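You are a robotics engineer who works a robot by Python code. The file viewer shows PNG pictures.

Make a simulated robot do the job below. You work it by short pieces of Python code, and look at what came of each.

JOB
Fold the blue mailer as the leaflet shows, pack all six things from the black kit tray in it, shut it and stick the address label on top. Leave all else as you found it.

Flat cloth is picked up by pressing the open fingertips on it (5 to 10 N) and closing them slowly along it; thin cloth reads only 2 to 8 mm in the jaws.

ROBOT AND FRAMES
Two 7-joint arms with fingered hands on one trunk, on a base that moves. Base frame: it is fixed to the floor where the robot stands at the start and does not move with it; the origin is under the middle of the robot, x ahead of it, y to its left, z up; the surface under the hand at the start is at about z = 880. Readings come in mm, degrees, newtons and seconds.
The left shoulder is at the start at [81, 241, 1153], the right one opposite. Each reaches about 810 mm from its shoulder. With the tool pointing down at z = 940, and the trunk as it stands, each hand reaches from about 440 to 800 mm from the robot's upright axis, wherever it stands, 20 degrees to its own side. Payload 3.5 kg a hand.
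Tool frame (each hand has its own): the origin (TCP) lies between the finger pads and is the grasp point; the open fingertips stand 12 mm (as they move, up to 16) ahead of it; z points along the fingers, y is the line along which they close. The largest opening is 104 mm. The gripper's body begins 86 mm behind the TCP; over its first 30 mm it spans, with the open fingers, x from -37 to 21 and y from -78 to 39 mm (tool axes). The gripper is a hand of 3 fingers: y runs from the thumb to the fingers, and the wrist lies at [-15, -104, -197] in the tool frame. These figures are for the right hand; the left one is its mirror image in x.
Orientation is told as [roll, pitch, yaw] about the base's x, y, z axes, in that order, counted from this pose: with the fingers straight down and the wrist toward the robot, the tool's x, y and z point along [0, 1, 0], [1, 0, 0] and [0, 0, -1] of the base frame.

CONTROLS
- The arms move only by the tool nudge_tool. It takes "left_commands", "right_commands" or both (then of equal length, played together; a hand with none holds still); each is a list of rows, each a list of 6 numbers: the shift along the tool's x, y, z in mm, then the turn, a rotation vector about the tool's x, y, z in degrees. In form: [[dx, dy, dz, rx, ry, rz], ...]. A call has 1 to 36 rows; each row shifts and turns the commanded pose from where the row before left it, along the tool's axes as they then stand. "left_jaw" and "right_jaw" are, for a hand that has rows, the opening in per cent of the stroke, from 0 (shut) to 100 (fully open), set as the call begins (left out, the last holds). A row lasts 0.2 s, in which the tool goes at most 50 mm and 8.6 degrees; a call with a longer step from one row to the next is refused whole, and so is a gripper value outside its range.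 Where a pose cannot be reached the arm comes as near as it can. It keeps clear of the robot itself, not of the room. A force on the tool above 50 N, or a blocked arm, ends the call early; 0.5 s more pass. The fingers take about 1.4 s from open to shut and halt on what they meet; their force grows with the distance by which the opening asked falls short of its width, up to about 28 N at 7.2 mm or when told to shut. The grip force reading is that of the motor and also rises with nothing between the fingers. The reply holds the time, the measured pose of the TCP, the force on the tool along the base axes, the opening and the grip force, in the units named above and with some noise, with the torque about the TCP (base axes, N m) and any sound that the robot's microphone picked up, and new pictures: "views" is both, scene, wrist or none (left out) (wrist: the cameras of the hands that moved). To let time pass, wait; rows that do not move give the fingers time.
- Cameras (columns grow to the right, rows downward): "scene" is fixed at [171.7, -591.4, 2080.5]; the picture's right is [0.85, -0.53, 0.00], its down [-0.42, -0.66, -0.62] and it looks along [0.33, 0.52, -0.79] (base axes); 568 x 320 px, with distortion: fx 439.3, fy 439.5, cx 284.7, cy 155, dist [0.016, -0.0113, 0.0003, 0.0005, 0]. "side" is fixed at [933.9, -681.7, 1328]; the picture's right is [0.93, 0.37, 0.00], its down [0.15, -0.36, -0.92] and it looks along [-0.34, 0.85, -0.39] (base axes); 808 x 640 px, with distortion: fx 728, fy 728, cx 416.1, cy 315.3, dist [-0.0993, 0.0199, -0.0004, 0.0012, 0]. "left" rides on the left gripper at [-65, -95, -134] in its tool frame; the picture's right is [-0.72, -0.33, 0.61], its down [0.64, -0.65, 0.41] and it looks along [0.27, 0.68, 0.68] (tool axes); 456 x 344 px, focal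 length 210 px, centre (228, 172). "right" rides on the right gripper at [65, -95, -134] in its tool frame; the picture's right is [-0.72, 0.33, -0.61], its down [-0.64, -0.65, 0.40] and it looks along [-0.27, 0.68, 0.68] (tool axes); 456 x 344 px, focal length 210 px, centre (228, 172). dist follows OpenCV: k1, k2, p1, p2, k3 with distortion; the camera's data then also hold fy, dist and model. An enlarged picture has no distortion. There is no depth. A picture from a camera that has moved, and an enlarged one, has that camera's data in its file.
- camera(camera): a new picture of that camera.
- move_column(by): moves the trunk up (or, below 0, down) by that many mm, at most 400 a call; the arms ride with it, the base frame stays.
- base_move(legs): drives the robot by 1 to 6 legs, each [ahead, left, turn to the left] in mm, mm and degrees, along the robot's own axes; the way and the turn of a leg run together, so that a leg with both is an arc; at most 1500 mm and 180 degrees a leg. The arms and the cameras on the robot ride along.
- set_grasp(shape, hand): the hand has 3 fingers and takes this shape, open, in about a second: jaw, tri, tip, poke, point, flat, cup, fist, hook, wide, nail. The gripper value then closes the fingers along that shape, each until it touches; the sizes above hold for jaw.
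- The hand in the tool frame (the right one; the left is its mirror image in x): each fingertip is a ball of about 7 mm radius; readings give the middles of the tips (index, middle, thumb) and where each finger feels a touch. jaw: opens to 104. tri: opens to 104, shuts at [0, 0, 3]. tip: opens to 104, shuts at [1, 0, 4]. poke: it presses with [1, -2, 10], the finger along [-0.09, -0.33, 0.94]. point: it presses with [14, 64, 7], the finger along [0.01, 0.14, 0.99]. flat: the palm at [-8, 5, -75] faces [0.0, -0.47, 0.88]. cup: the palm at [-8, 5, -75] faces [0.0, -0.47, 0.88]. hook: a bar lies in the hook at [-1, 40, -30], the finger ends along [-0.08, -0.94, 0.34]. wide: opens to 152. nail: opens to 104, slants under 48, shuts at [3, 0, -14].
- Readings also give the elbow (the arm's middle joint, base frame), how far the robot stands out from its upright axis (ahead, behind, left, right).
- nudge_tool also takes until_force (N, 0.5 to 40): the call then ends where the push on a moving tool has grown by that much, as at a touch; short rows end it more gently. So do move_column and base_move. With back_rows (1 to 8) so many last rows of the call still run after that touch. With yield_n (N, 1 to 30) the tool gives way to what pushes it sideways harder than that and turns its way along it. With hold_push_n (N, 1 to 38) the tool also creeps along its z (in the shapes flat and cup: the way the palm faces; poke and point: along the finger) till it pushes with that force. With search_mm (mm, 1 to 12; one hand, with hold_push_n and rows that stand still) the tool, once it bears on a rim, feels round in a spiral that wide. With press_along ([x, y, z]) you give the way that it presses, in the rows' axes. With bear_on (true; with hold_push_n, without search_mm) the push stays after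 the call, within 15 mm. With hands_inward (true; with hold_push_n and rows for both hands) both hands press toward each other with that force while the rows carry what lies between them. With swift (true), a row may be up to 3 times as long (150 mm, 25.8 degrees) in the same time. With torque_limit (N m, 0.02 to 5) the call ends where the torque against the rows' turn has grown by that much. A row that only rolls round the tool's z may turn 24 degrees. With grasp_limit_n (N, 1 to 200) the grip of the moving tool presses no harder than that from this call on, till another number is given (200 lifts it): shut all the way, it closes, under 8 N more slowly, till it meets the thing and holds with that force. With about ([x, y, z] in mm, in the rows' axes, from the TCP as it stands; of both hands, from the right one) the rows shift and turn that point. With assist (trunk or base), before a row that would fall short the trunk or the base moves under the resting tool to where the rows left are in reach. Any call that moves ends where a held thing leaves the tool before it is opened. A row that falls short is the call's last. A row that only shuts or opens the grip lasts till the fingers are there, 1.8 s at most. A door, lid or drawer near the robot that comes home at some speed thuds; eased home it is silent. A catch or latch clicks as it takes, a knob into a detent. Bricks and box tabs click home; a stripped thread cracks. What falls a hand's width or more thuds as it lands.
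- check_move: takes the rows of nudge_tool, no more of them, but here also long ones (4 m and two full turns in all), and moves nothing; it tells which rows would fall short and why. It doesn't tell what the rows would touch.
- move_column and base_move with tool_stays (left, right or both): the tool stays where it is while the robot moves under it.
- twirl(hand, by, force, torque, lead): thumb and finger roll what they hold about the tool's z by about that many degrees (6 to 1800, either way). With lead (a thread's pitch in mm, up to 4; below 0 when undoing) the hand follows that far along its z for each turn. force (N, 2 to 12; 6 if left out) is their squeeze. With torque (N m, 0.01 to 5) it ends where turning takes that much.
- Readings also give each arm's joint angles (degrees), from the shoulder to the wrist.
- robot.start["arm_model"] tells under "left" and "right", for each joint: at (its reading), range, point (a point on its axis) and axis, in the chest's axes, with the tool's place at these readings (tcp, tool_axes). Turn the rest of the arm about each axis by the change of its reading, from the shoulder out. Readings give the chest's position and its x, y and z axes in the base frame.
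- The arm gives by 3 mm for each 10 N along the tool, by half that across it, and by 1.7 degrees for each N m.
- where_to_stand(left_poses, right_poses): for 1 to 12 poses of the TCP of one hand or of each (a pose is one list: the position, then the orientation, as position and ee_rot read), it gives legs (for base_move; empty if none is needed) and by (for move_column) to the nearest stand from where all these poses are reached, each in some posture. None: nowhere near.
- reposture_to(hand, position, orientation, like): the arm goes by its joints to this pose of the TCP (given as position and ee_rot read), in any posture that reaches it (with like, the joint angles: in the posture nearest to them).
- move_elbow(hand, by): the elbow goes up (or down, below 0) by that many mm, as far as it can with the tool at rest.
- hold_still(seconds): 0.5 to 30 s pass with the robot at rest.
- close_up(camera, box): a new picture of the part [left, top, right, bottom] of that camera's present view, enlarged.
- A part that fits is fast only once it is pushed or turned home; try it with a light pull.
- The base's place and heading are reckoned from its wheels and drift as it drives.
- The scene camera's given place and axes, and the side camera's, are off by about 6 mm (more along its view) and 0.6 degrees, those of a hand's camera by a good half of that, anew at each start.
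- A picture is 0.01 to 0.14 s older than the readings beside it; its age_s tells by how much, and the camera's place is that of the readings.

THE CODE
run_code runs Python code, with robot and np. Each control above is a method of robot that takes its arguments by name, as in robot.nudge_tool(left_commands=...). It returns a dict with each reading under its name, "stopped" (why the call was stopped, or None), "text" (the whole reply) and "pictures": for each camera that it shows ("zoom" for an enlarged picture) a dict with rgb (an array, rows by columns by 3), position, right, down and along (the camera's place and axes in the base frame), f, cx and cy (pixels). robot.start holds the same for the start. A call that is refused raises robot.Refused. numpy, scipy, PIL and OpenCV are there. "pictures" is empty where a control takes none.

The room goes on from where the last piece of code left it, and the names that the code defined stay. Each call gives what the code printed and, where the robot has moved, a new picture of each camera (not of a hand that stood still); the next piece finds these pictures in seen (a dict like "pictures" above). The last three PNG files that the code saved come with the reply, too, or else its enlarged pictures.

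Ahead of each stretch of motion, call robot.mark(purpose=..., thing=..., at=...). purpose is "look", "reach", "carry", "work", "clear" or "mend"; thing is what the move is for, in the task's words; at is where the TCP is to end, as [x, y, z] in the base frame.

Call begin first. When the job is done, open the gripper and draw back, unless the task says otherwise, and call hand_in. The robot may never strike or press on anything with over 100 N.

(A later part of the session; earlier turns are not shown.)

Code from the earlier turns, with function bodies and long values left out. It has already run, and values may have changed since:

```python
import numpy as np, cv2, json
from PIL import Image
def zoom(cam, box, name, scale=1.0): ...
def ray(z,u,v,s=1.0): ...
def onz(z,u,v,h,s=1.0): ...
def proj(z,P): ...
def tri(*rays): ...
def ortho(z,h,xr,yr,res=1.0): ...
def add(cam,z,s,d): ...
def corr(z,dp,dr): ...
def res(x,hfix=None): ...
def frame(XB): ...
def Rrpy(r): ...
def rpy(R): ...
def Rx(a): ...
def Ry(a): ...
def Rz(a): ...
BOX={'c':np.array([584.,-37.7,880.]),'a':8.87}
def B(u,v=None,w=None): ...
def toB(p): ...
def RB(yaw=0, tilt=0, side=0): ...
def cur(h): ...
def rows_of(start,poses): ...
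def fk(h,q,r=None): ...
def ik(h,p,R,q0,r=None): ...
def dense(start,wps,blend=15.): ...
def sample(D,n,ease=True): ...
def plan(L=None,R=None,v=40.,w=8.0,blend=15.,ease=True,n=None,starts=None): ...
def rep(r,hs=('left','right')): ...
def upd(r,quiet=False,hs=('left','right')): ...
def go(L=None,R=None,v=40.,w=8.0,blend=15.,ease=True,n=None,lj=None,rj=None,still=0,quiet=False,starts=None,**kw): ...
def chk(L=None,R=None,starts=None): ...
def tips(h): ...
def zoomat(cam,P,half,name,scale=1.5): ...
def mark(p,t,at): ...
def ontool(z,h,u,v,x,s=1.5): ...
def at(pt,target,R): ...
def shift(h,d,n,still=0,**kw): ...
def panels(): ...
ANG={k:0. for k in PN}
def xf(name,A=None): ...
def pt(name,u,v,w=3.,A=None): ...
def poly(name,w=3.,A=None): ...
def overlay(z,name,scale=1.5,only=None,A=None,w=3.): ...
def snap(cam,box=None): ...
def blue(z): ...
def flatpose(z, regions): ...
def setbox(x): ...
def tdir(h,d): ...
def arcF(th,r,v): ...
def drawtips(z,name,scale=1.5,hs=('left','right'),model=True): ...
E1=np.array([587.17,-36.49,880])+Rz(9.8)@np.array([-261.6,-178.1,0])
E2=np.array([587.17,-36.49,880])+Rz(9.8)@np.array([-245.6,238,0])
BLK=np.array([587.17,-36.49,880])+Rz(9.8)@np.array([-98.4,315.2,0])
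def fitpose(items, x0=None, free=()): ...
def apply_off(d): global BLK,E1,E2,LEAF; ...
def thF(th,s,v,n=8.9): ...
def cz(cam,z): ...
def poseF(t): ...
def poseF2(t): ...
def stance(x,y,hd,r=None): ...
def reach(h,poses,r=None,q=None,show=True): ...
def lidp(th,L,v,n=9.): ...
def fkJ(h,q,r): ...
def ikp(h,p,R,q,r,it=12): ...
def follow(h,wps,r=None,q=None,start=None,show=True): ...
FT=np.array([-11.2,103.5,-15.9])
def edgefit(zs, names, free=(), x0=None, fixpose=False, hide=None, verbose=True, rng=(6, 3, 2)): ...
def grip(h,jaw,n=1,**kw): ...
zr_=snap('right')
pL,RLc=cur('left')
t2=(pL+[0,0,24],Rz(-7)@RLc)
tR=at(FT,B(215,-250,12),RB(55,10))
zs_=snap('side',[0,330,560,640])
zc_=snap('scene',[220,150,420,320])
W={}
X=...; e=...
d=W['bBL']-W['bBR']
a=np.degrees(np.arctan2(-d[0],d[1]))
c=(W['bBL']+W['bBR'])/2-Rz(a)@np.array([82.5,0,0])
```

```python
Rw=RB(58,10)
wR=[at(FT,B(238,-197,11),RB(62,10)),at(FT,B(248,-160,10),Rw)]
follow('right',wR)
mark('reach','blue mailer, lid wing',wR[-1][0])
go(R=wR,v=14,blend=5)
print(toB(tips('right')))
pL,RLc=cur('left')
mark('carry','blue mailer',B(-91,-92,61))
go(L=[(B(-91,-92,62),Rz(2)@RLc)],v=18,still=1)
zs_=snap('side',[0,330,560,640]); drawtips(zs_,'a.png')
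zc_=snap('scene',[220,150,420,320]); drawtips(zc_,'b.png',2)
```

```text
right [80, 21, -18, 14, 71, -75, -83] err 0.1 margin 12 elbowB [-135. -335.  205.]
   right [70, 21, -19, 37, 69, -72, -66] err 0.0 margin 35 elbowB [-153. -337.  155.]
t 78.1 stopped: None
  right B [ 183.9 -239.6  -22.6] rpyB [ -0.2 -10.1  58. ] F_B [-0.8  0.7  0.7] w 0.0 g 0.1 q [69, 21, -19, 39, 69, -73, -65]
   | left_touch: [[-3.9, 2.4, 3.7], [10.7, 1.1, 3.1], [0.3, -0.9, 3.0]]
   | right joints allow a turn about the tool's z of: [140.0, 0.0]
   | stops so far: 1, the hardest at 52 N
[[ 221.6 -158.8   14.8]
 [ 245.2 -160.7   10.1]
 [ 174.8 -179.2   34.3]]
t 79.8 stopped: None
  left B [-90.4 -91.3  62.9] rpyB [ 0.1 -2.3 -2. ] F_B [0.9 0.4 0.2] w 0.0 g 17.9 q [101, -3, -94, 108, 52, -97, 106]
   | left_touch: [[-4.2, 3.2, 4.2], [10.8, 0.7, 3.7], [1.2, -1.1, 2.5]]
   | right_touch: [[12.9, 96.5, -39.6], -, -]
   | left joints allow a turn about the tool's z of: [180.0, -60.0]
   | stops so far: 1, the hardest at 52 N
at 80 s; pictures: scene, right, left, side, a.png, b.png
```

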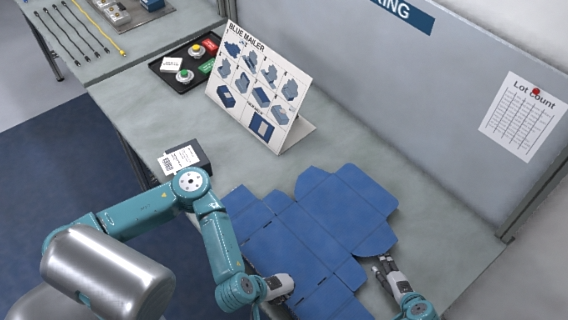

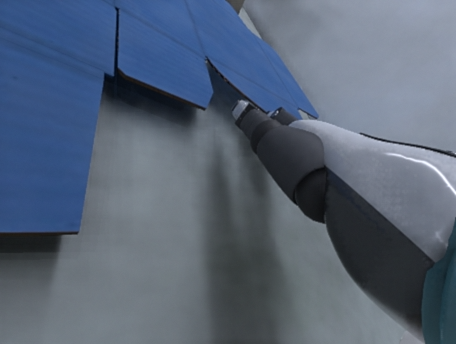

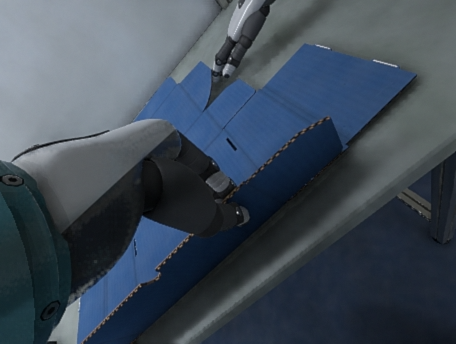

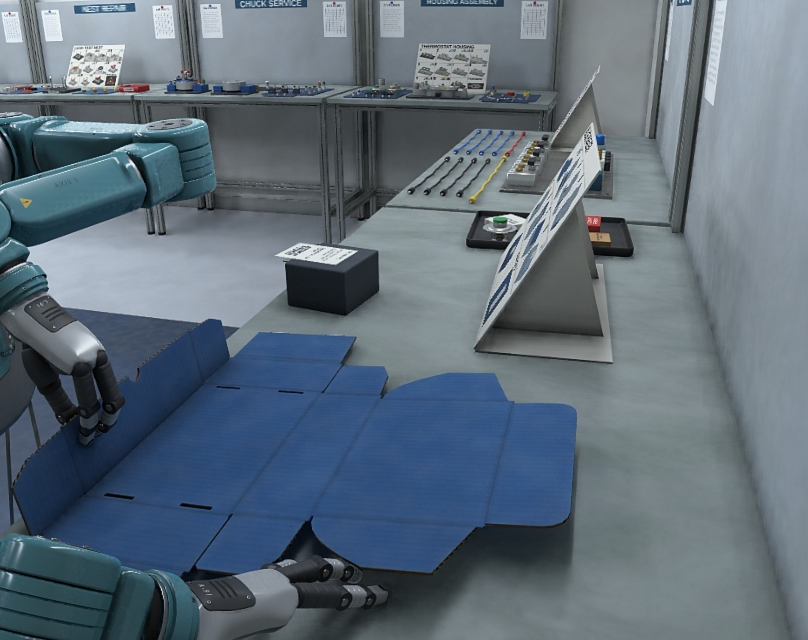

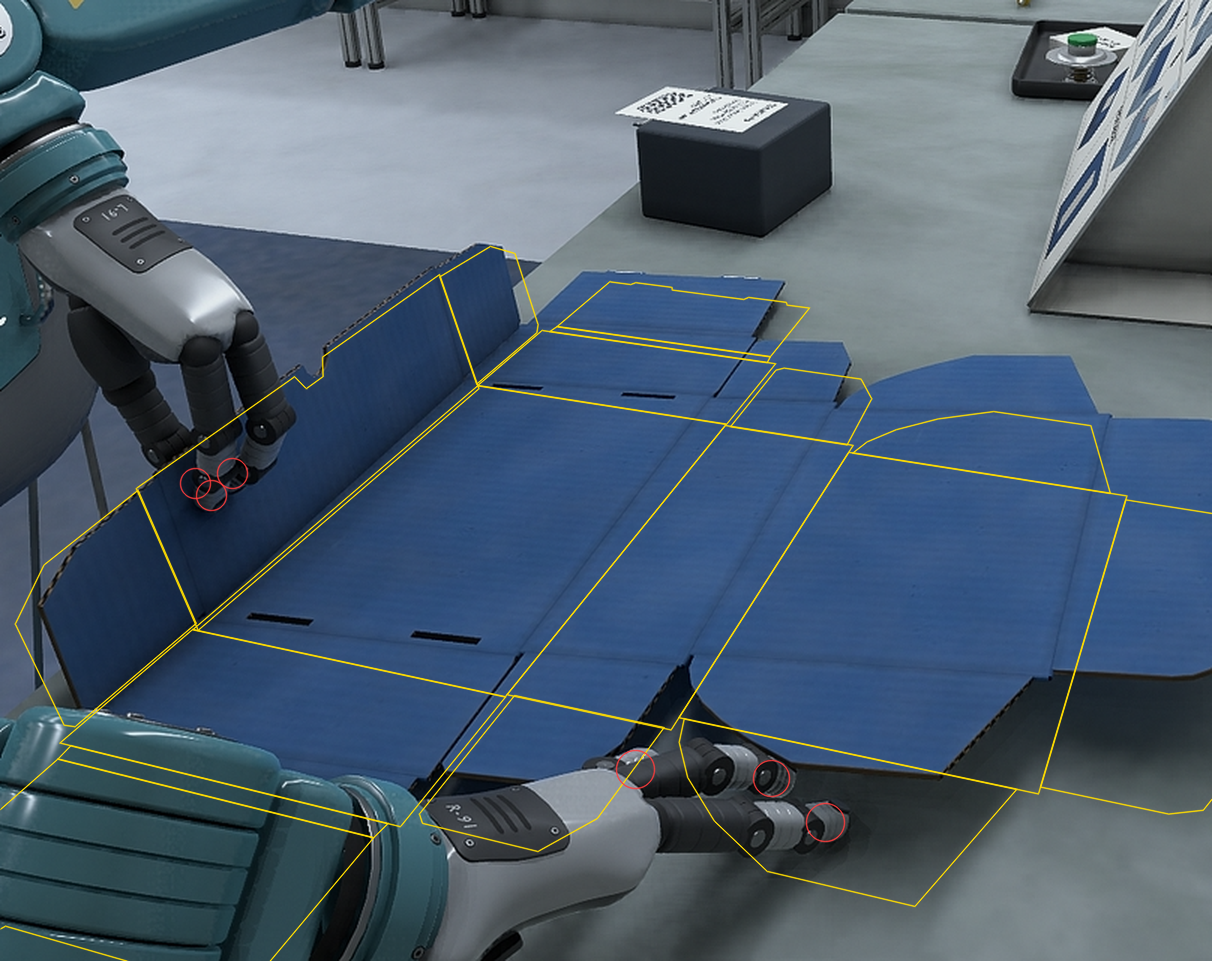

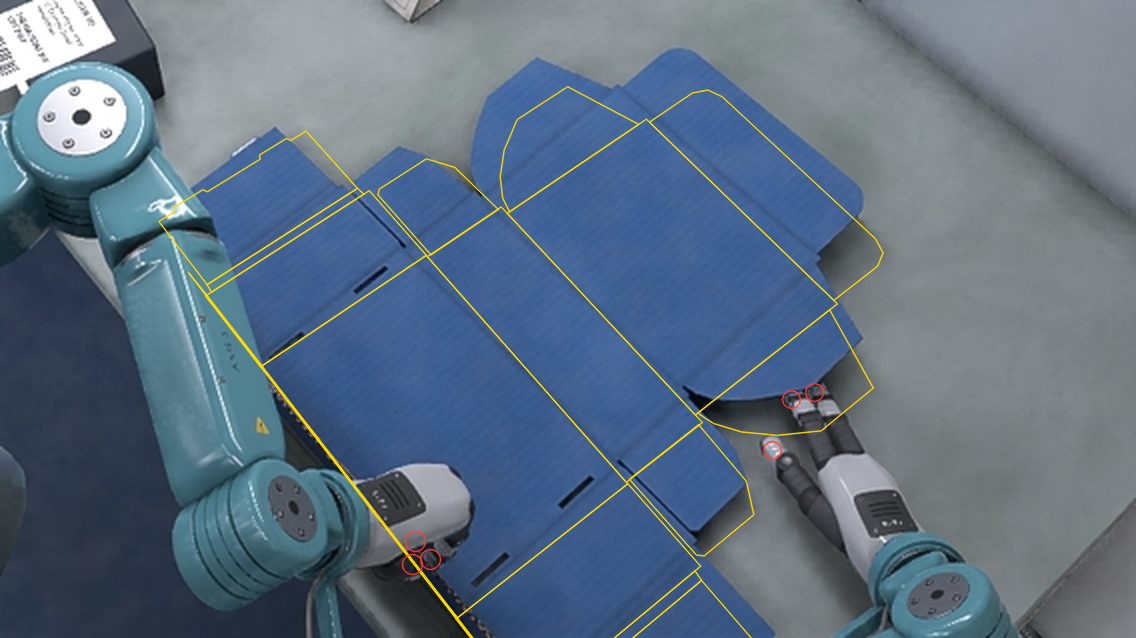

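```python
setbox([472,-138,10.0])
pL,RLc=cur('left')
mark('clear','blue mailer, front wall',pL+[0,0,40])
grip('left',22,grasp_limit_n=200)
Rh=RB(-82)
wL=[(pL+[0,0,40],RLc),(B(-15,5,100),RB(-70)),(B(-8,20,45),Rh),(B(-8,20,-2),Rh)]
follow('left',wL)
mark('reach','blue mailer, base (hold down)',wL[-1][0])
go(L=wL[:1],v=30,quiet=True)
go(L=wL[1:],v=35,blend=8,lj=100,quiet=True)
r=upd(robot.nudge_tool(left_commands=[[0.]*6]*4,hold_push_n=22,bear_on=True))
zs_=snap('side',[0,330,560,640]); zc_=snap('scene',[220,150,420,320])
setbox(edgefit([zs_,zc_],['iL','oL','iR','oR'],rng=(12,6,3)))
drawtips(zs_,'a.png'); drawtips(zc_,'b.png',2)
```

```text
box [472.0, -138.0, 10.0]
t 81.6 stopped: None
  left B [-94.3 -91.8  62.7] rpyB [ 0.2 -2.1 -6.5] F_B [-0.4 -0.5 -0.6] w 34.7 g 0.1 q [101, -3, -94, 108, 52, -97, 106]
   | left_mean force: [-0.06, 0.17, 0.2]
   | right_mean force: [0.06, -0.15, -0.53]
   | right_touch: [[15.8, 96.2, -26.6], -, -]
   | left joints allow a turn about the tool's z of: [180.0, -60.0]
   | stops so far: 1, the hardest at 52 N
[[-5.5, 24.3, 4.0], [11.1, 24.3, 3.0], [1.2, -24.5, 3.6]]
   left [108, -3, -92, 108, 59, -97, 105] err 0.0 margin 18 elbowB [-124.  203.  314.]
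   left [99, 29, -85, 102, 87, -58, 5] err 0.0 margin 21 elbowB [-138.  368.  274.]
   left [92, 29, -85, 95, 94, -56, -18] err 0.0 margin 45 elbowB [-142.  371.  238.]
   left [87, 29, -88, 94, 91, -52, -20] err 0.0 margin 50 elbowB [-145.  369.  214.]
t 87.5 stopped: None
  left B [-8.2 17.2 -7.1] rpyB [  0.6  -0.9 -82.1] F_B [-1.4  4.  20.3] w 151.7 g 0.2 q [86, 29, -88, 94, 90, -50, -20]
  right B [ 168.4 -259.9  -23.4] rpyB [ -0.2 -10.2  53.5] F_B [-0.4 -0.9  1.5] w 0.0 g 0.1 q [68, 21, -19, 39, 69, -73, -65]
   | left_mean force: [-1.07, 2.4, 13.76]
   | left_still pressing with: 22
   | left_touch: [[-5.7, 82.2, -7.7], [7.4, 89.1, -8.5], [0.2, -83.9, -11.0]]
   | right_mean force: [0.13, -0.02, -0.1]
   | left joints allow a turn about the tool's z of: [100.0, -190.0]
   | stops so far: 1, the hardest at 52 N
fit [470.24, -126.17, 11.79] n 159 med 1.11
box [470.24, -126.17, 11.79]
at 88 s; pictures: scene, right, left, side, a.png, b.png
```

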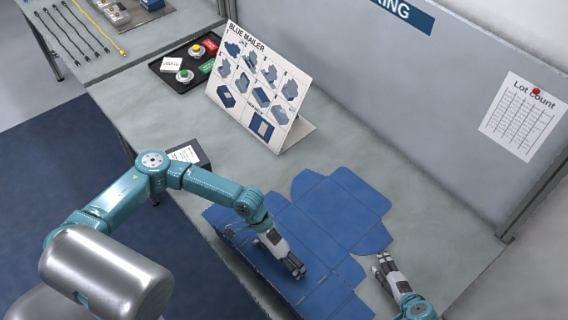

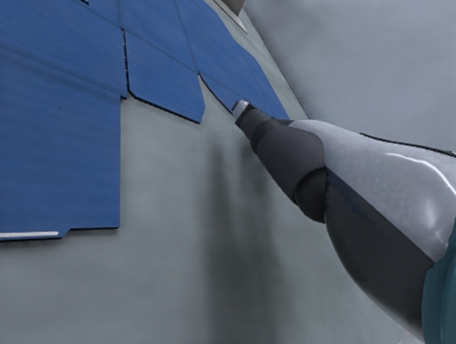

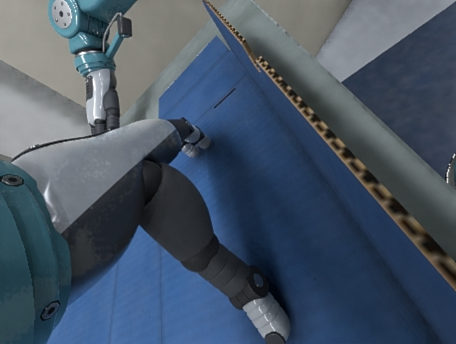

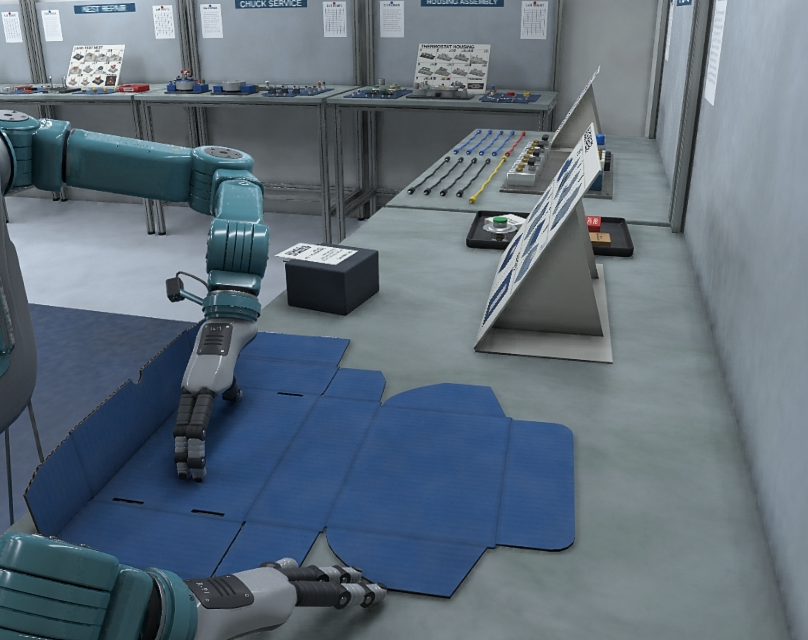

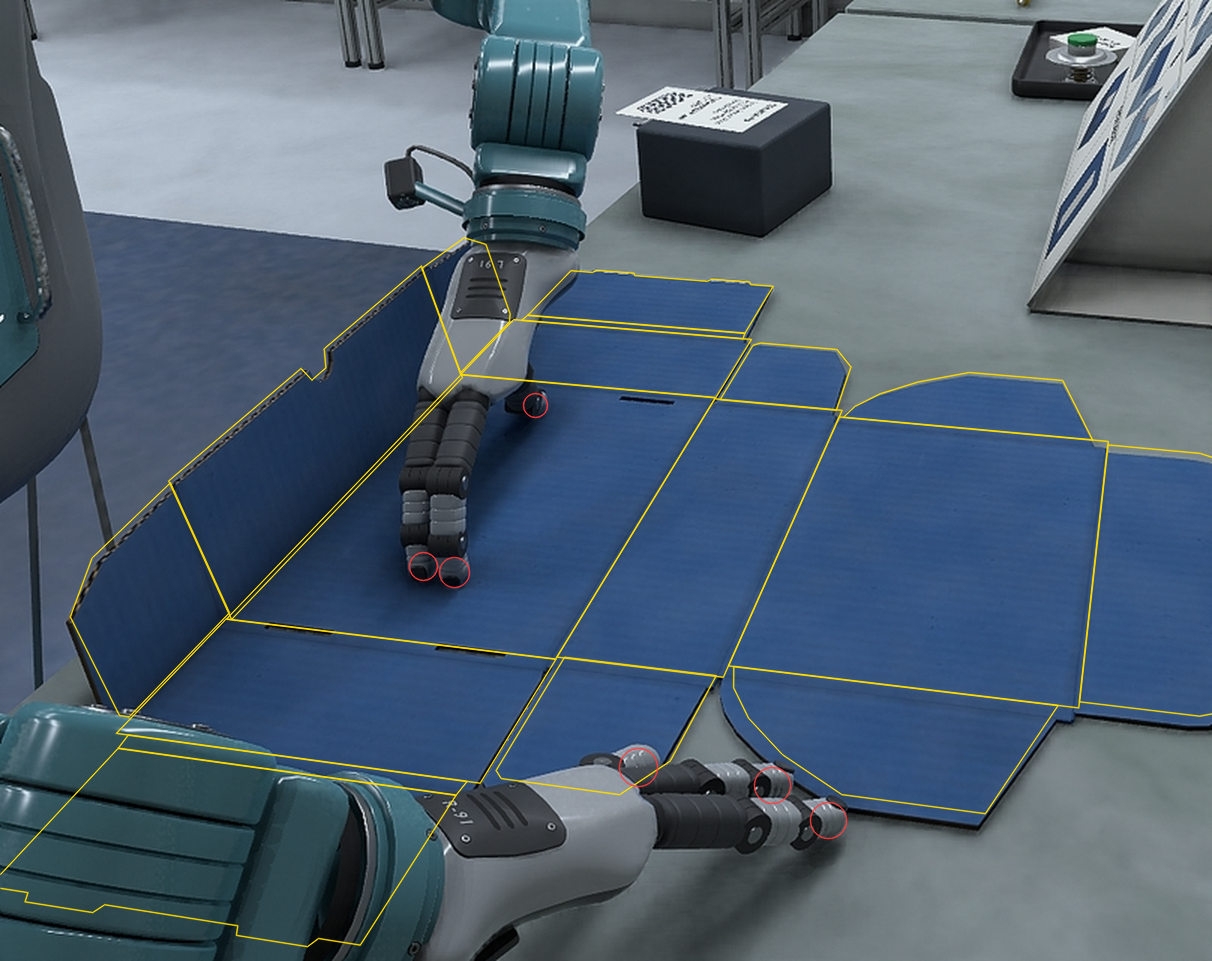

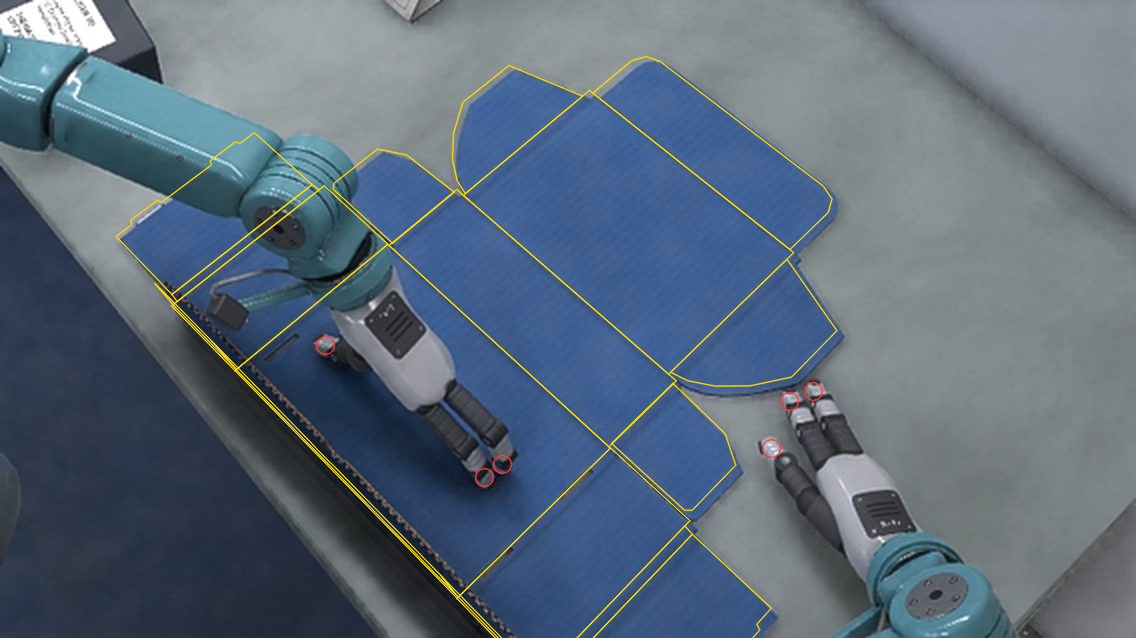

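```python
setbox(edgefit([zs_,zc_],['iL','iR','wR','wL','tuck','eBR','eBL'],rng=(8,4,2)))
x=edgefit([zs_],['front','eFR','eFL'],free=['front'],fixpose=True); ANG['front']=x[3]
Rp=RB(-3,2); gF=pt('front',-82.5-61,-98,1.5); print(gF)
pL,RLc=cur('left')
wL=[(pL+[0,0,60],RLc),(B(-30,-10,105),RB(-55)),(B(gF[0]+3,-95,112),Rp),(B(gF),Rp)]
Rw=RB(62,22)
wR=[at(FT,B(232,-212,11),Rw)]
follow('left',wL); follow('right',wR+[at(FT,B(252,-138,10),Rw)])
```

```text
fit [472.39, -131.26, 11.52] n 483 med 1.27
box [472.39, -131.26, 11.52]
fit [472.39, -131.26, 11.52, 83.53] n 92 med 0.29
[-89.4 -98.   62.1]
   left [92, 29, -85, 96, 94, -56, -18] err 0.0 margin 48 elbowB [-135.  369.  240.]
   left [101, 27, -87, 109, 73, -62, 35] err 0.0 margin 35 elbowB [-130.  359.  285.]
   left [114, -4, -95, 105, 65, -93, 109] err 0.0 margin 19 elbowB [-129.  194.  345.]
   left [109, -6, -101, 105, 60, -91, 113] err 0.0 margin 17 elbowB [-126.  185.  319.]
   right [76, 19, -12, 13, 79, -73, -95] err 47.5 margin 11 elbowB [-158. -319.  224.]
   right [77, 12, -14, 13, 78, -67, -92] err 79.7 margin 11 elbowB [-149. -283.  218.]
at 88 s; pictures: none, as the robot has not moved
```

```python
for hd in(40,46,52):
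  for tl in(16,20):
    Rw=RB(hd,tl); d=np.array([np.cos(np.radians(hd)),np.sin(np.radians(hd)),0]); tip=np.array([250,-143,10.])
    q,e=follow('right',[at(FT,B(tip-70*d),Rw),at(FT,B(tip),Rw)],show=False)
    t=at(FT,B(tip),Rw)
    print(hd,tl,np.round(q),round(e,1),'thumb',toB(t[0]+Rw@np.array([39.5,55.8,-48])),'index',toB(t[0]+Rw@np.array([10.9,94.4,-21.2])))
P_=lambda t:[float(x) for x in np.r_[t[0],rpy(t[1])]]
r_=robot.where_to_stand(right_poses=[P_(at(FT,B(250,-140,10),RB(65,20))),P_(at(FT,B(225,-210,10),RB(65,20)))],left_poses=[P_((B(gF),Rp)),P_((B(gF)+[0,0,80],Rp))]); print(r_['text'])
```

```text
40 16 [ 56.  18. -20.  61.  60. -59. -41.] 0.0 thumb [ 175.5 -139.3   27.7] index [ 228.  -132.6   12.6]
40 20 [ 54.  17. -18.  60.  63. -56. -46.] 0.0 thumb [ 174.7 -140.    23.8] index [ 227.9 -132.7   11.9]
46 16 [ 61.  17. -19.  50.  66. -62. -54.] 0.1 thumb [ 175.5 -147.1   27.7] index [ 227.  -135.    12.6]
46 20 [ 59.  17. -16.  49.  69. -60. -58.] 0.0 thumb [ 174.8 -147.9   23.8] index [ 226.9 -135.1   11.9]
52 16 [ 69.  15. -18.  33.  71. -66. -69.] 0.0 thumb [ 176.4 -154.9   27.7] index [ 226.3 -137.4   12.6]
52 20 [ 68.  14. -15.  31.  74. -64. -74.] 0.0 thumb [ 175.7 -155.8   23.8] index [ 226.2 -137.6   11.9]
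legs: [[75.0, -75.0, 0.0], [0.0, 0.0, 30.0]]
by: 0.0
at 88 s; pictures: scene, side
```

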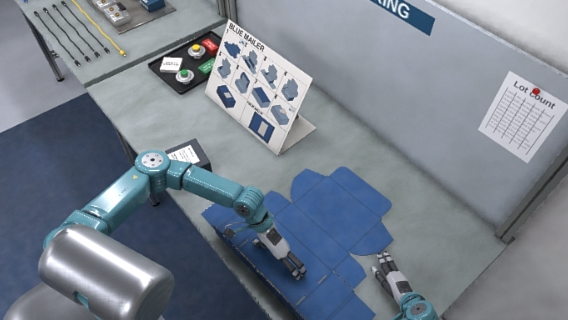

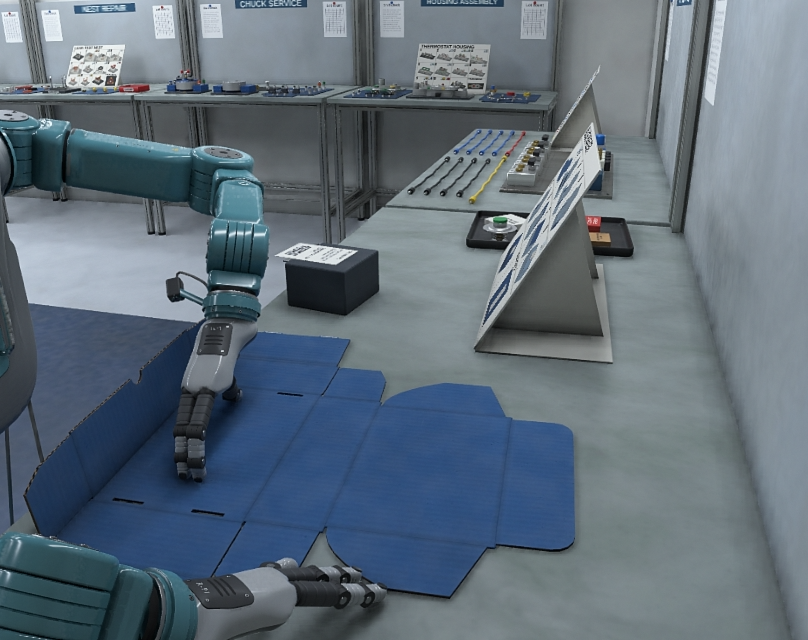

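```python
Rw=RB(70,20); d=np.array([np.cos(np.radians(70)),np.sin(np.radians(70)),0]); tip=np.array([252,-142,10.])
PRs=[at(FT,B(tip-75*d),Rw),at(FT,B(tip),Rw),at(FT,lidp(45,165,-145,16),RB(76,25)),at(FT,lidp(90,165,-145),RB(80,22)),at(FT,lidp(140,165,-145),RB(80,15))]
PLs=[(B(gF),Rp),(B(gF)+[0,0,80],Rp),(B(-8,20,-5),RB(-82)),(B(0,235,0),RB(-5)),(B(-86,30,60),RB(0))]
for st in((-10,-250,20),(0,-270,20),(-10,-270,26),(10,-250,24)):
    print(st); r_=stance(*st); follow('right',PRs,r_); follow('left',PLs,r_)
```

```text
(-10, -250, 20)
   right [75, 30, -12, 11, 81, -83, -99] err 3.3 margin 9 elbowB [-112. -354.  189.]
   right [76, 23, -13, 11, 80, -76, -95] err 5.1 margin 9 elbowB [-100. -317.  189.]
   right [68, 30, -11, 42, 86, -89, -78] err 0.1 margin 21 elbowB [-125. -356.  158.]
   right [49, 45, -7, 87, 100, -91, -52] err 0.0 margin 24 elbowB [-195. -431.  124.]
   right [14, 55, 12, 120, 102, -83, -43] err 0.0 margin 24 elbowB [-306. -487.  107.]
   left [99, -9, -93, 106, 51, -96, 102] err 0.0 margin 14 elbowB [-150.  198.  271.]
   left [113, -8, -88, 104, 65, -94, 101] err 0.0 margin 14 elbowB [-158.  200.  345.]
   left [89, 20, -91, 86, 98, -52, -31] err 0.0 margin 18 elbowB [-177.  346.  221.]
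   left [88, 51, -91, 116, 47, -63, 61] err 0.0 margin 28 elbowB [-278.  474.  231.]
   left [100, 15, -94, 125, 52, -94, 101] err 0.0 margin 18 elbowB [-163.  323.  273.]
(0, -270, 20)
   right [65, 31, -11, 30, 83, -83, -88] err 0.0 margin 28 elbowB [-125. -382.  149.]
   right [71, 22, -13, 22, 80, -76, -88] err 0.0 margin 20 elbowB [-103. -338.  164.]
   right [64, 29, -11, 49, 87, -87, -73] err 0.0 margin 28 elbowB [-125. -375.  143.]
   right [48, 43, -7, 91, 98, -89, -48] err 0.0 margin 26 elbowB [-189. -446.  117.]
   right [16, 53, 9, 124, 100, -82, -39] err 0.0 margin 20 elbowB [-295. -503.  101.]
   left [100, -5, -94, 111, 51, -96, 104] err 0.0 margin 18 elbowB [-143.  196.  274.]
   left [114, -4, -88, 110, 66, -94, 102] err 0.0 margin 18 elbowB [-152.  198.  350.]
   left [90, 24, -92, 89, 100, -51, -32] err 0.0 margin 22 elbowB [-179.  344.  225.]
   left [88, 55, -91, 116, 48, -61, 59] err 0.0 margin 28 elbowB [-289.  464.  235.]
   left [100, 20, -94, 129, 51, -94, 101] err 0.0 margin 14 elbowB [-165.  323.  272.]
(-10, -270, 26)
   right [58, 38, -6, 37, 87, -83, -86] err 0.0 margin 32 elbowB [-127. -383.  136.]
   right [62, 31, -10, 34, 83, -78, -83] err 0.0 margin 32 elbowB [-108. -344.  139.]
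   right [58, 37, -7, 54, 91, -87, -71] err 0.0 margin 28 elbowB [-125. -378.  136.]
   right [39, 51, 1, 94, 102, -87, -49] err 0.0 margin 28 elbowB [-191. -451.  123.]
   right [1, 53, 26, 125, 102, -83, -41] err 0.0 margin 19 elbowB [-300. -494.  102.]
   left [97, -11, -92, 103, 48, -94, 96] err 0.0 margin 12 elbowB [-179.  202.  258.]
   left [110, -11, -86, 102, 62, -94, 95] err 0.0 margin 12 elbowB [-184.  202.  331.]
   left [86, 12, -86, 77, 99, -57, -39] err 0.0 margin 15 elbowB [-207.  322.  208.]
   left [87, 44, -88, 108, 50, -61, 53] err 0.0 margin 36 elbowB [-304.  453.  221.]
   left [96, 13, -91, 121, 50, -93, 93] err 0.0 margin 22 elbowB [-200.  325.  257.]
(10, -250, 24)
   right [53, 39, -6, 45, 88, -84, -83] err 0.0 margin 31 elbowB [-129. -387.  122.]
   right [57, 32, -9, 44, 84, -79, -79] err 0.0 margin 33 elbowB [-110. -351.  120.]
   right [55, 38, -7, 60, 92, -87, -69] err 0.0 margin 28 elbowB [-123. -382.  126.]
   right [36, 52, 2, 97, 104, -87, -49] err 0.0 margin 28 elbowB [-190. -451.  122.]
   right [-2, 53, 29, 127, 104, -84, -42] err 0.0 margin 17 elbowB [-303. -487.  102.]
   left [99, -13, -93, 106, 51, -96, 102] err 0.0 margin 10 elbowB [-148.  198.  270.]
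   left [114, -12, -87, 105, 65, -95, 101] err 0.0 margin 10 elbowB [-156.  199.  346.]
   left [89, 17, -92, 87, 98, -52, -30] err 0.0 margin 14 elbowB [-176.  347.  221.]
   left [88, 48, -91, 116, 47, -63, 61] err 0.0 margin 28 elbowB [-279.  474.  229.]
   left [100, 11, -94, 126, 52, -94, 101] err 0.0 margin 17 elbowB [-161.  323.  274.]
at 88 s; pictures: none, as the robot has not moved
```

```python
pL,RLc=cur('left'); pR,RRc=cur('right')
wL=[(pL+[0,0,60],RLc),(B(-30,-10,108),RB(-55)),(B(gF[0]+2,-95,112),Rp)]
mark('mend','blue mailer, front wall',wL[-1][0])
go(L=wL,R=[(pR+Rz(BOX['a'])@np.array([-8,-28,8]),RRc)],v=40,blend=10,lj=26,quiet=True)
r=upd(robot.base_move(legs=[[16,-57,13]],tool_stays='both')); print(r['robot x, y, heading'])
zs_=snap('side',[0,330,560,640]); zc_=snap('scene',[220,150,420,320])
FA=['iL','iR','wR','wL','tuck','eBR','eBL']
xs=edgefit([zs_,zc_],FA); setbox(xs)
xl=edgefit([snap('left')],['iR','wR','eBR','oR'],rng=(10,5,2)); xr=edgefit([snap('right')],['iR','wR','eBR'],rng=(10,5,2))
drawtips(snap('side',[0,330,280,560]),'a.png'); drawtips(snap('scene',[240,230,420,320]),'b.png',2)
```

```text
t 93.7 stopped: None
  left B [-85.7 -97.6 100.2] rpyB [ 1.  -1.2 -3. ] F_B [ 0.4 -0.1  0. ] w 39.4 g 0.2 q [104, -9, -89, 107, 57, -97, 100]
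  right B [ 151.2 -302.2  -16.5] rpyB [-0.4 -9.9 51.9] F_B [ 0.6 -0.   0.4] w 0.0 g 0.0 q [40, 42, -5, 78, 73, -74, -46]
   | stops so far: 1, the hardest at 52 N
[-1.9, -258.8, 21.5]
fit [472.42, -130.52, 11.42] n 501 med 1.29
box [472.42, -130.52, 11.42]
fit [473.52, -136.92, 11.17] n 164 med 0.67
fit [494.16, -125.51, 5.63] n 65 med 0.92
at 94 s; pictures: scene, right, left, side, a.png, b.png
```

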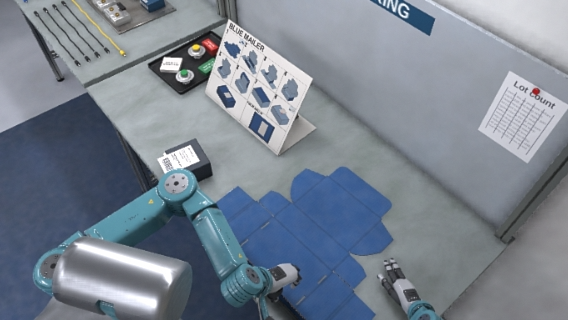

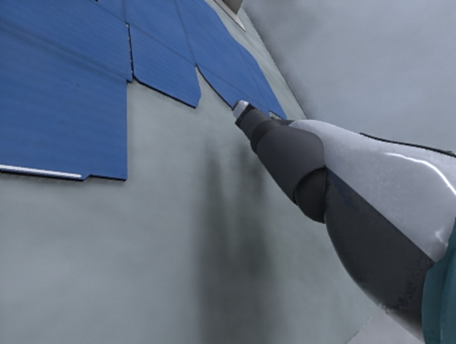

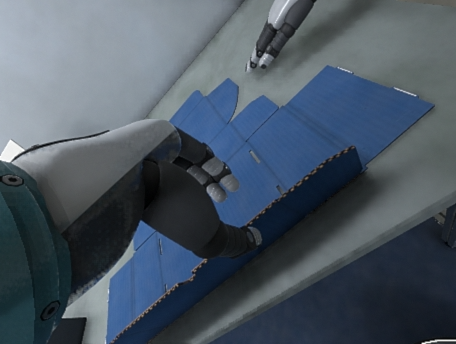

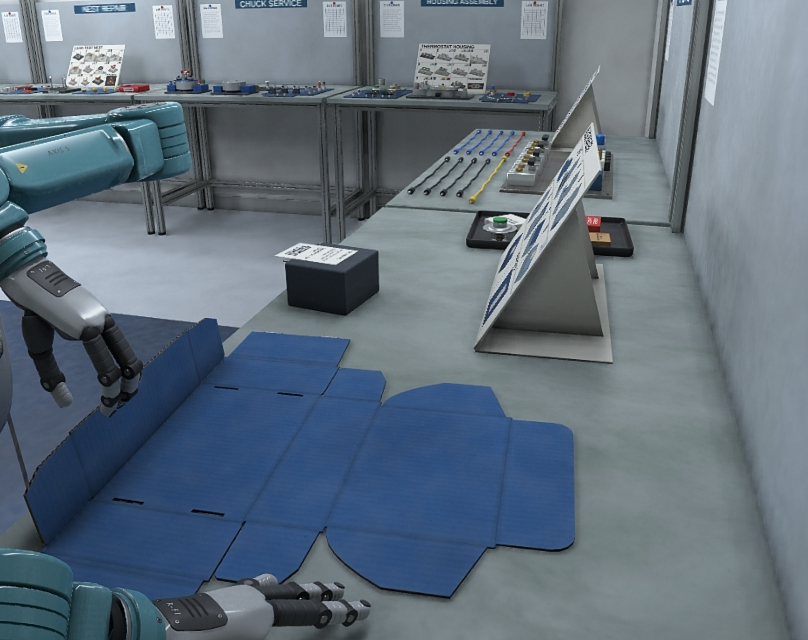

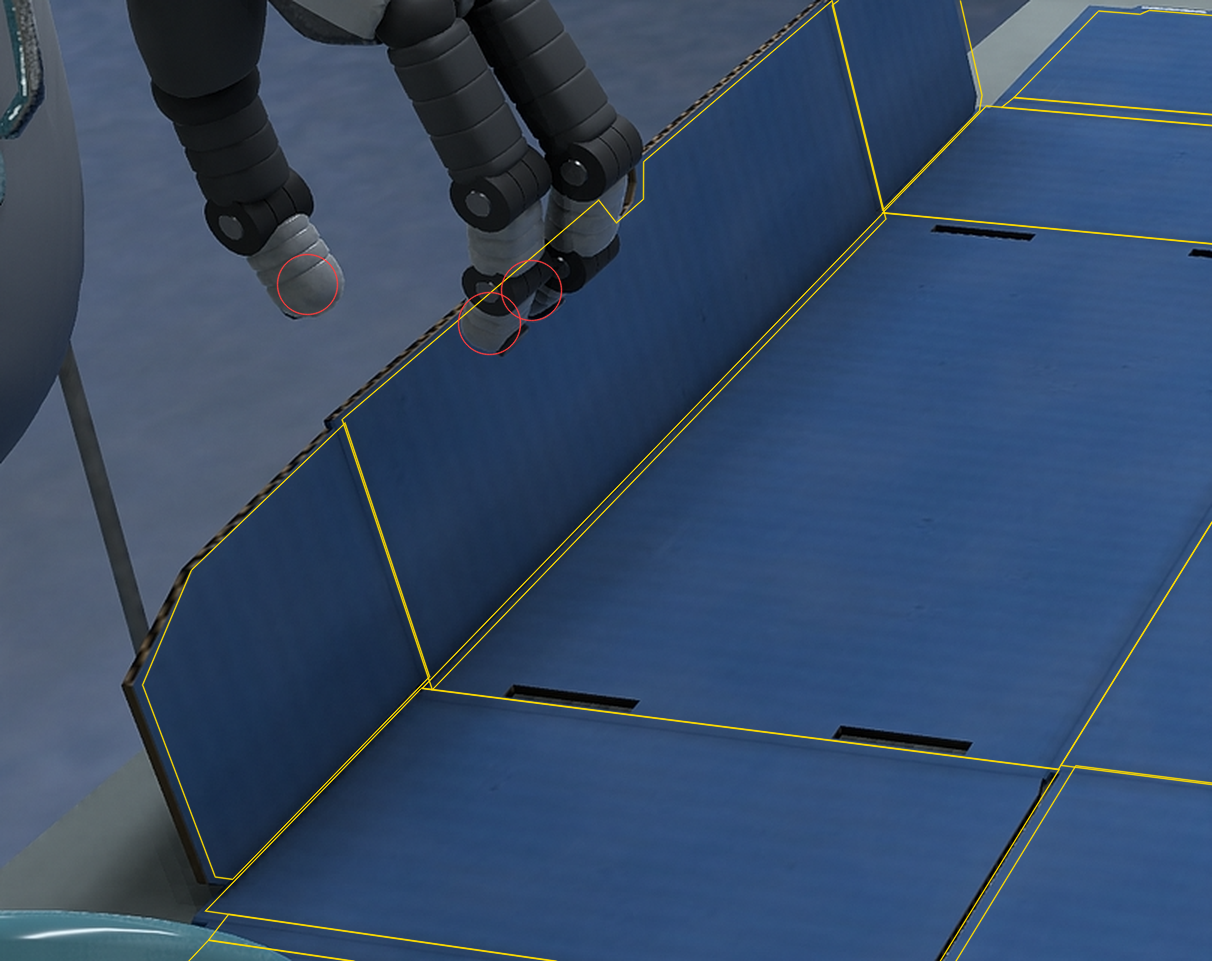

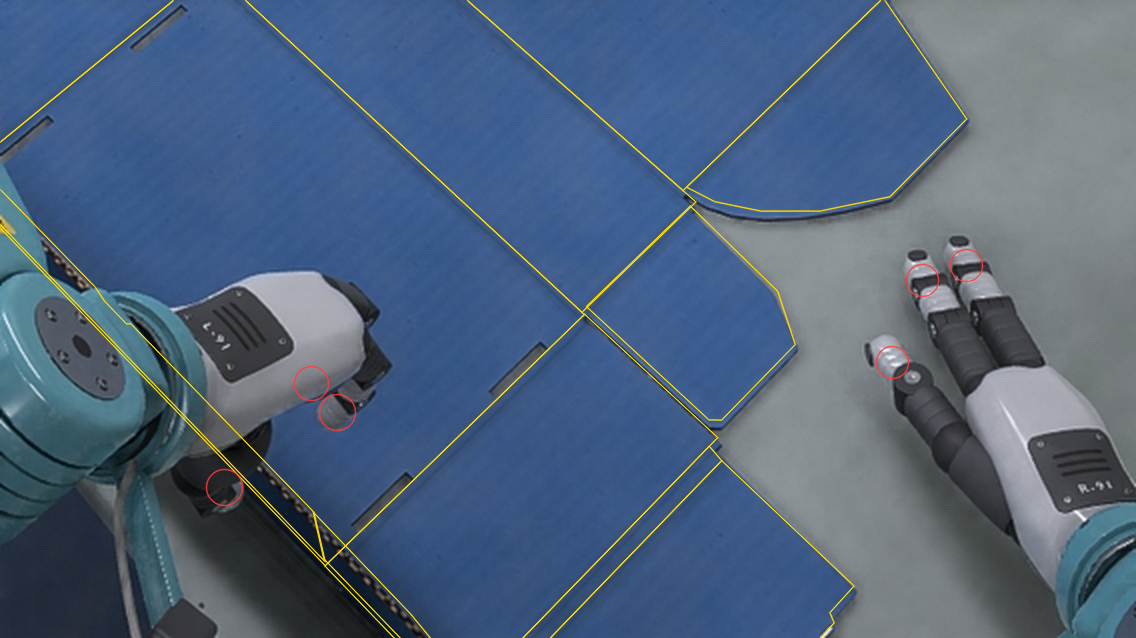

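```python
setbox([472.0,-133.3,11.35]); apply_off([0.5,-3.0,0]); ANG['front']=82
gF=pt('front',-82.5-61,-98,1.5); Rp=RB(-3,2)
Rw=RB(70,20); dW=np.array([np.cos(np.radians(70)),np.sin(np.radians(70)),0]); tipW=np.array([252,-142,10.5])
mark('reach','blue mailer, front wall',B(gF))
go(L=[(B(gF),Rp)],R=[at(FT,B(tipW-88*dW+[0,0,2]),Rw)],v=30,quiet=True)
grip('left',0,grasp_limit_n=22)
pL,RLc=cur('left'); Rb=Rz(BOX['a'])
t2=(pL+Rb@np.array([6,0,80]),Rb@Rx(-5)@Rb.T@RLc)
mark('carry','blue mailer',t2[0])
go(L=[t2],v=20,still=1)
zs_=snap('side',[0,330,560,640]); drawtips(zs_,'a.png',model=False)
zc_=snap('scene',[220,150,420,320]); drawtips(zc_,'b.png',2,model=False)
print(toB(tips('right')))
```

```text
box [472.0, -133.3, 11.35]
t 96.9 stopped: None
  left B [-91.8 -97.6  62. ] rpyB [ 0.2 -2.2 -2.9] F_B [-0.7  0.2 -0.5] w 0.0 g 22.0 q [100, -10, -94, 108, 51, -96, 104]
   | left_mean force: [0.21, -0.13, 0.25]
   | left_touch: [[-7.1, 0.6, 4.5], [10.7, -0.8, 4.0], [0.2, -4.1, 1.7]]
   | right_mean force: [0.01, 0.06, 0.08]
   | left joints allow a turn about the tool's z of: [170.0, -40.0]
   | stops so far: 1, the hardest at 52 N
[[-6.7, 4.1, 4.4], [11.2, 3.4, 3.3], [0.0, -8.7, 3.1]]
t 99.1 stopped: None
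  left B [-86.  -96.7 142.2] rpyB [-5.  -2.3 -2.9] F_B [-0.2 -0.6 -0.6] w 0.0 g 22.2 q [112, -5, -87, 109, 63, -91, 104]
   | left_touch: [[-5.3, -1.0, 4.2], [10.3, -0.2, 2.9], [0.1, -3.8, 3.0]]
   | left joints allow a turn about the tool's z of: [170.0, -60.0]
   | stops so far: 1, the hardest at 52 N
[[ 195.1 -225.9   18.7]
 [ 220.2 -225.1   12.1]
 [ 154.1 -259.6   27.7]]
at 99 s; pictures: scene, right, left, side, a.png, b.png
```

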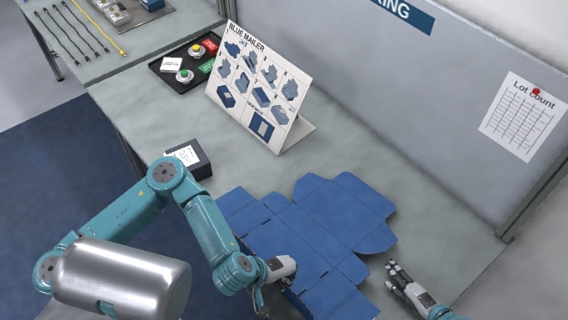

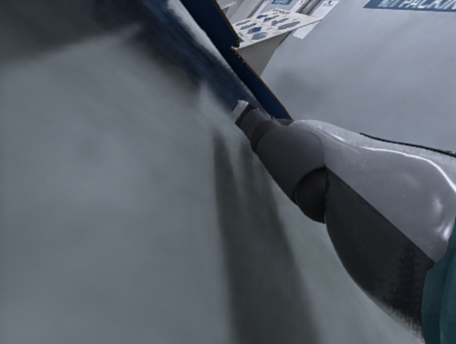

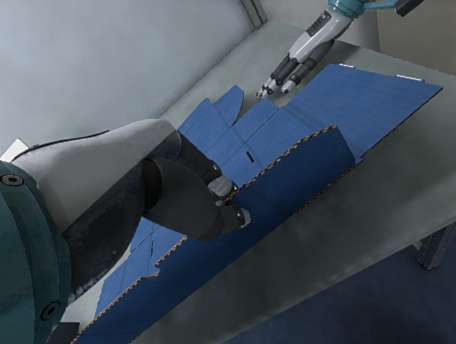

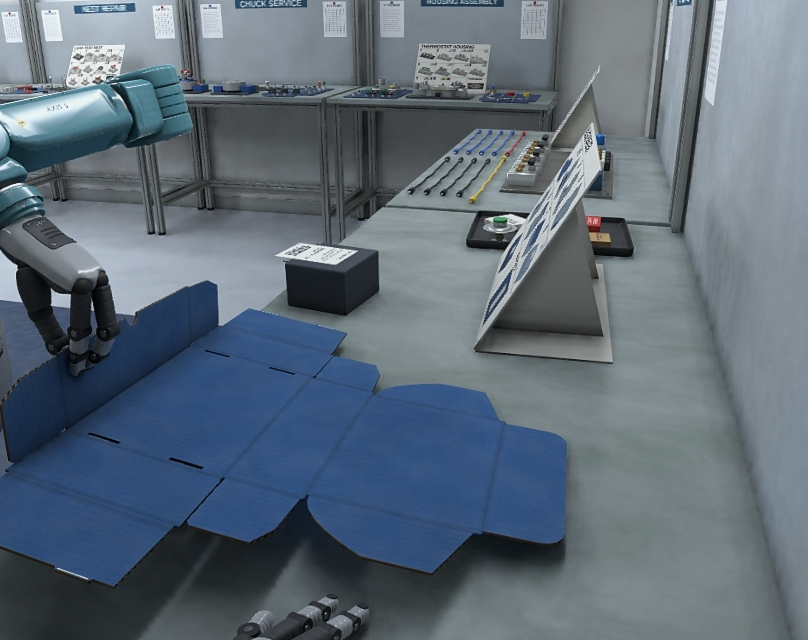

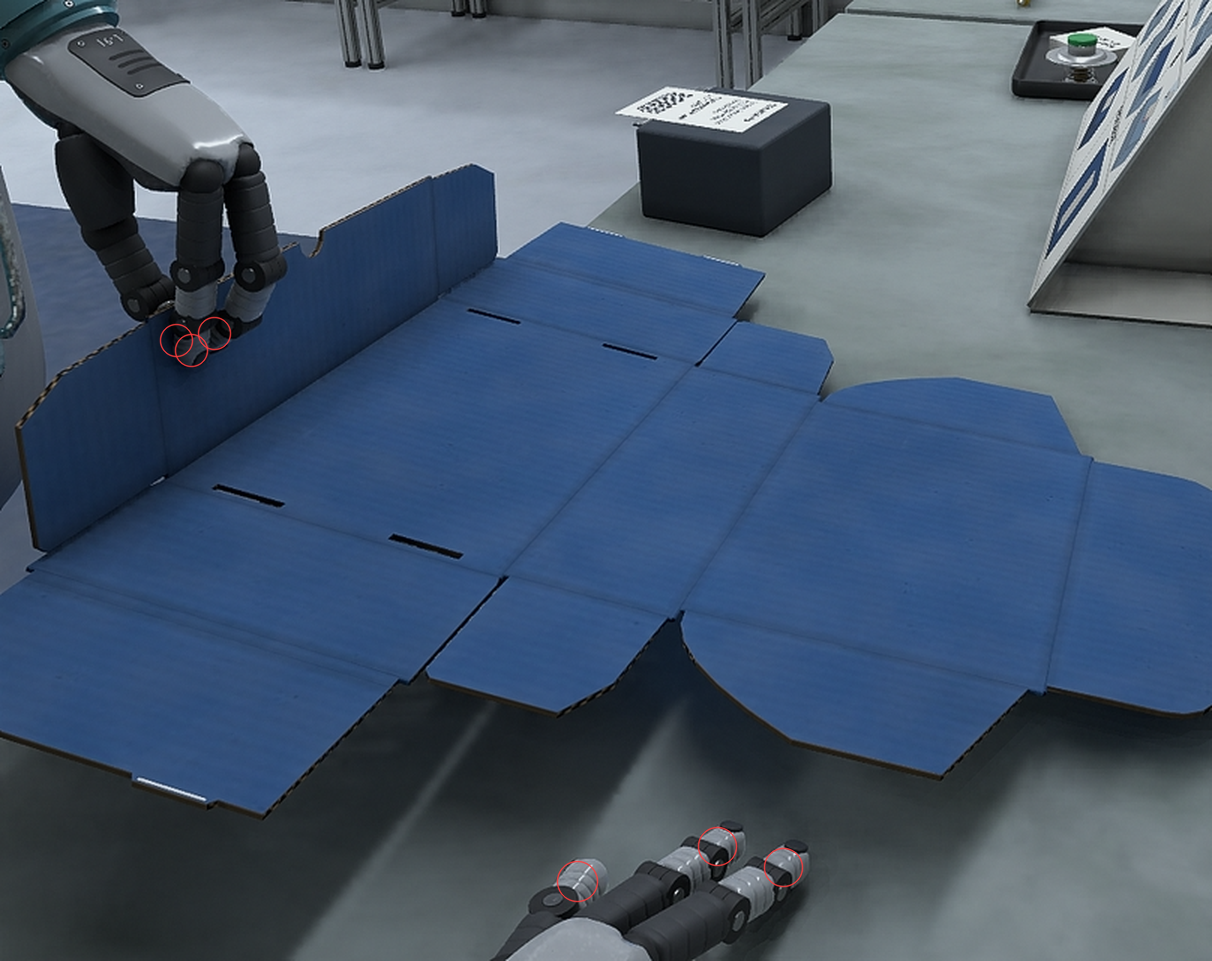

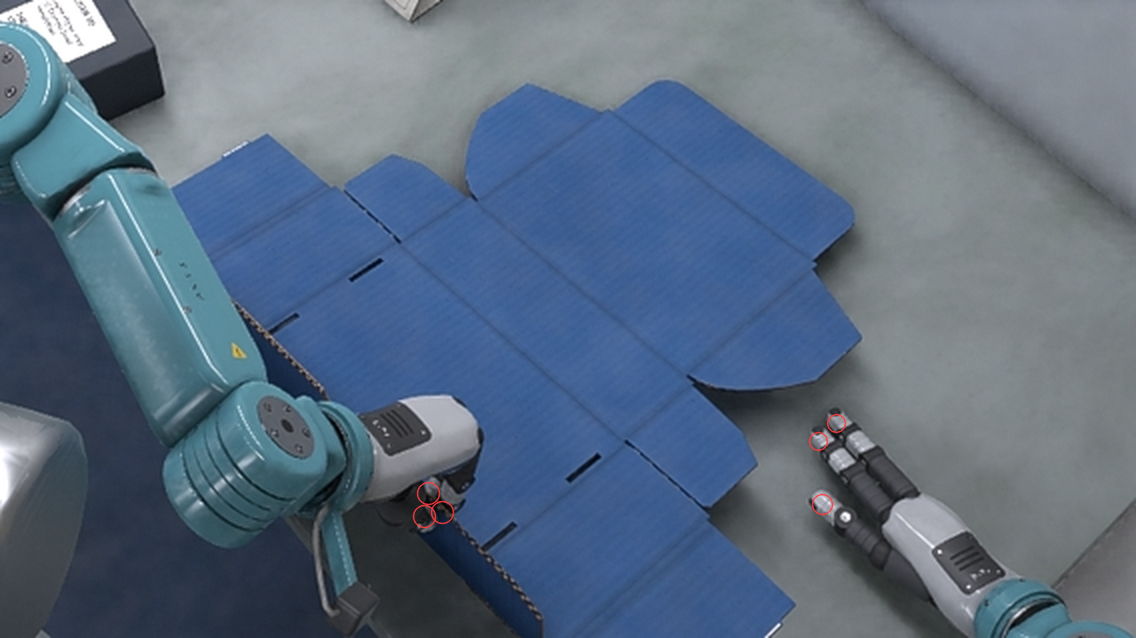

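```python
W={}
for k,a,b in(('wRa',(790,740),(817,381)),('wRb',(941,776),(861,339)),('lhR',(683,611),(691,377)),('eBRb',(559,712),(757,467)),('bBR',(505,577),(626,441)),('bBL',(697,365),(400,241)),('iRB',(264,815),(795,604))):
    X,e=tri(ray(zs_,*a,1.5),ray(zc_,*b,2)); W[k]=X; print(k,toB(X),e)
tipW=np.array([toB(W['wRa'])[0]+26,toB(W['wRa'])[1]+46,10.])
tW=at(FT,B(tipW),Rw); print(tipW,'thumb',toB(tW[0]+Rw@np.array([39.5,55.8,-48])),'cam',toB(tW[0]+Rw@np.array([65,-95,-134])))
mark('reach','blue mailer, lid wing',tW[0])
go(R=[tW],v=22,still=1)
print(toB(tips('right')))
```

```text
wRa [ 217.4 -199.7   50.4] [0.3, 0.3]
wRb [ 275.  -199.4   42.1] [0.2, 0.2]
lhR [ 151.6 -131.2   49.6] [0.3, 0.3]
eBRb [ 129.  -212.1   58.6] [1.4, 1.4]
bBR [  73.3 -134.5   59.3] [0.2, 0.2]
bBL [ 78.  113.2  34.7] [0.1, 0.1]
iRB [  62.9 -295.8   76.4] [0.3, 0.3]
[ 243.4 -153.7   10. ] thumb [ 176.6 -188.8   23.8] cam [  94.2 -340.9   53.1]
t 100.8 stopped: None
  right B [ 202.9 -237.3  -41.5] rpyB [ -0.2 -20.1  70.1] F_B [-0.7  0.5 -0.9] w 0.0 g 0.0 q [63, 28, -10, 34, 81, -79, -84]
   | left_touch: [[-4.4, -0.3, 3.8], [10.2, -0.4, 3.2], [-0.3, -4.3, 2.3]]
   | right joints allow a turn about the tool's z of: [180.0, 0.0]
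   | stops so far: 1, the hardest at 52 N
[[ 218.7 -156.3   13.6]
 [ 244.3 -154.8    7.4]
 [ 177.8 -190.    22.6]]
at 101 s; pictures: scene, right, side
```

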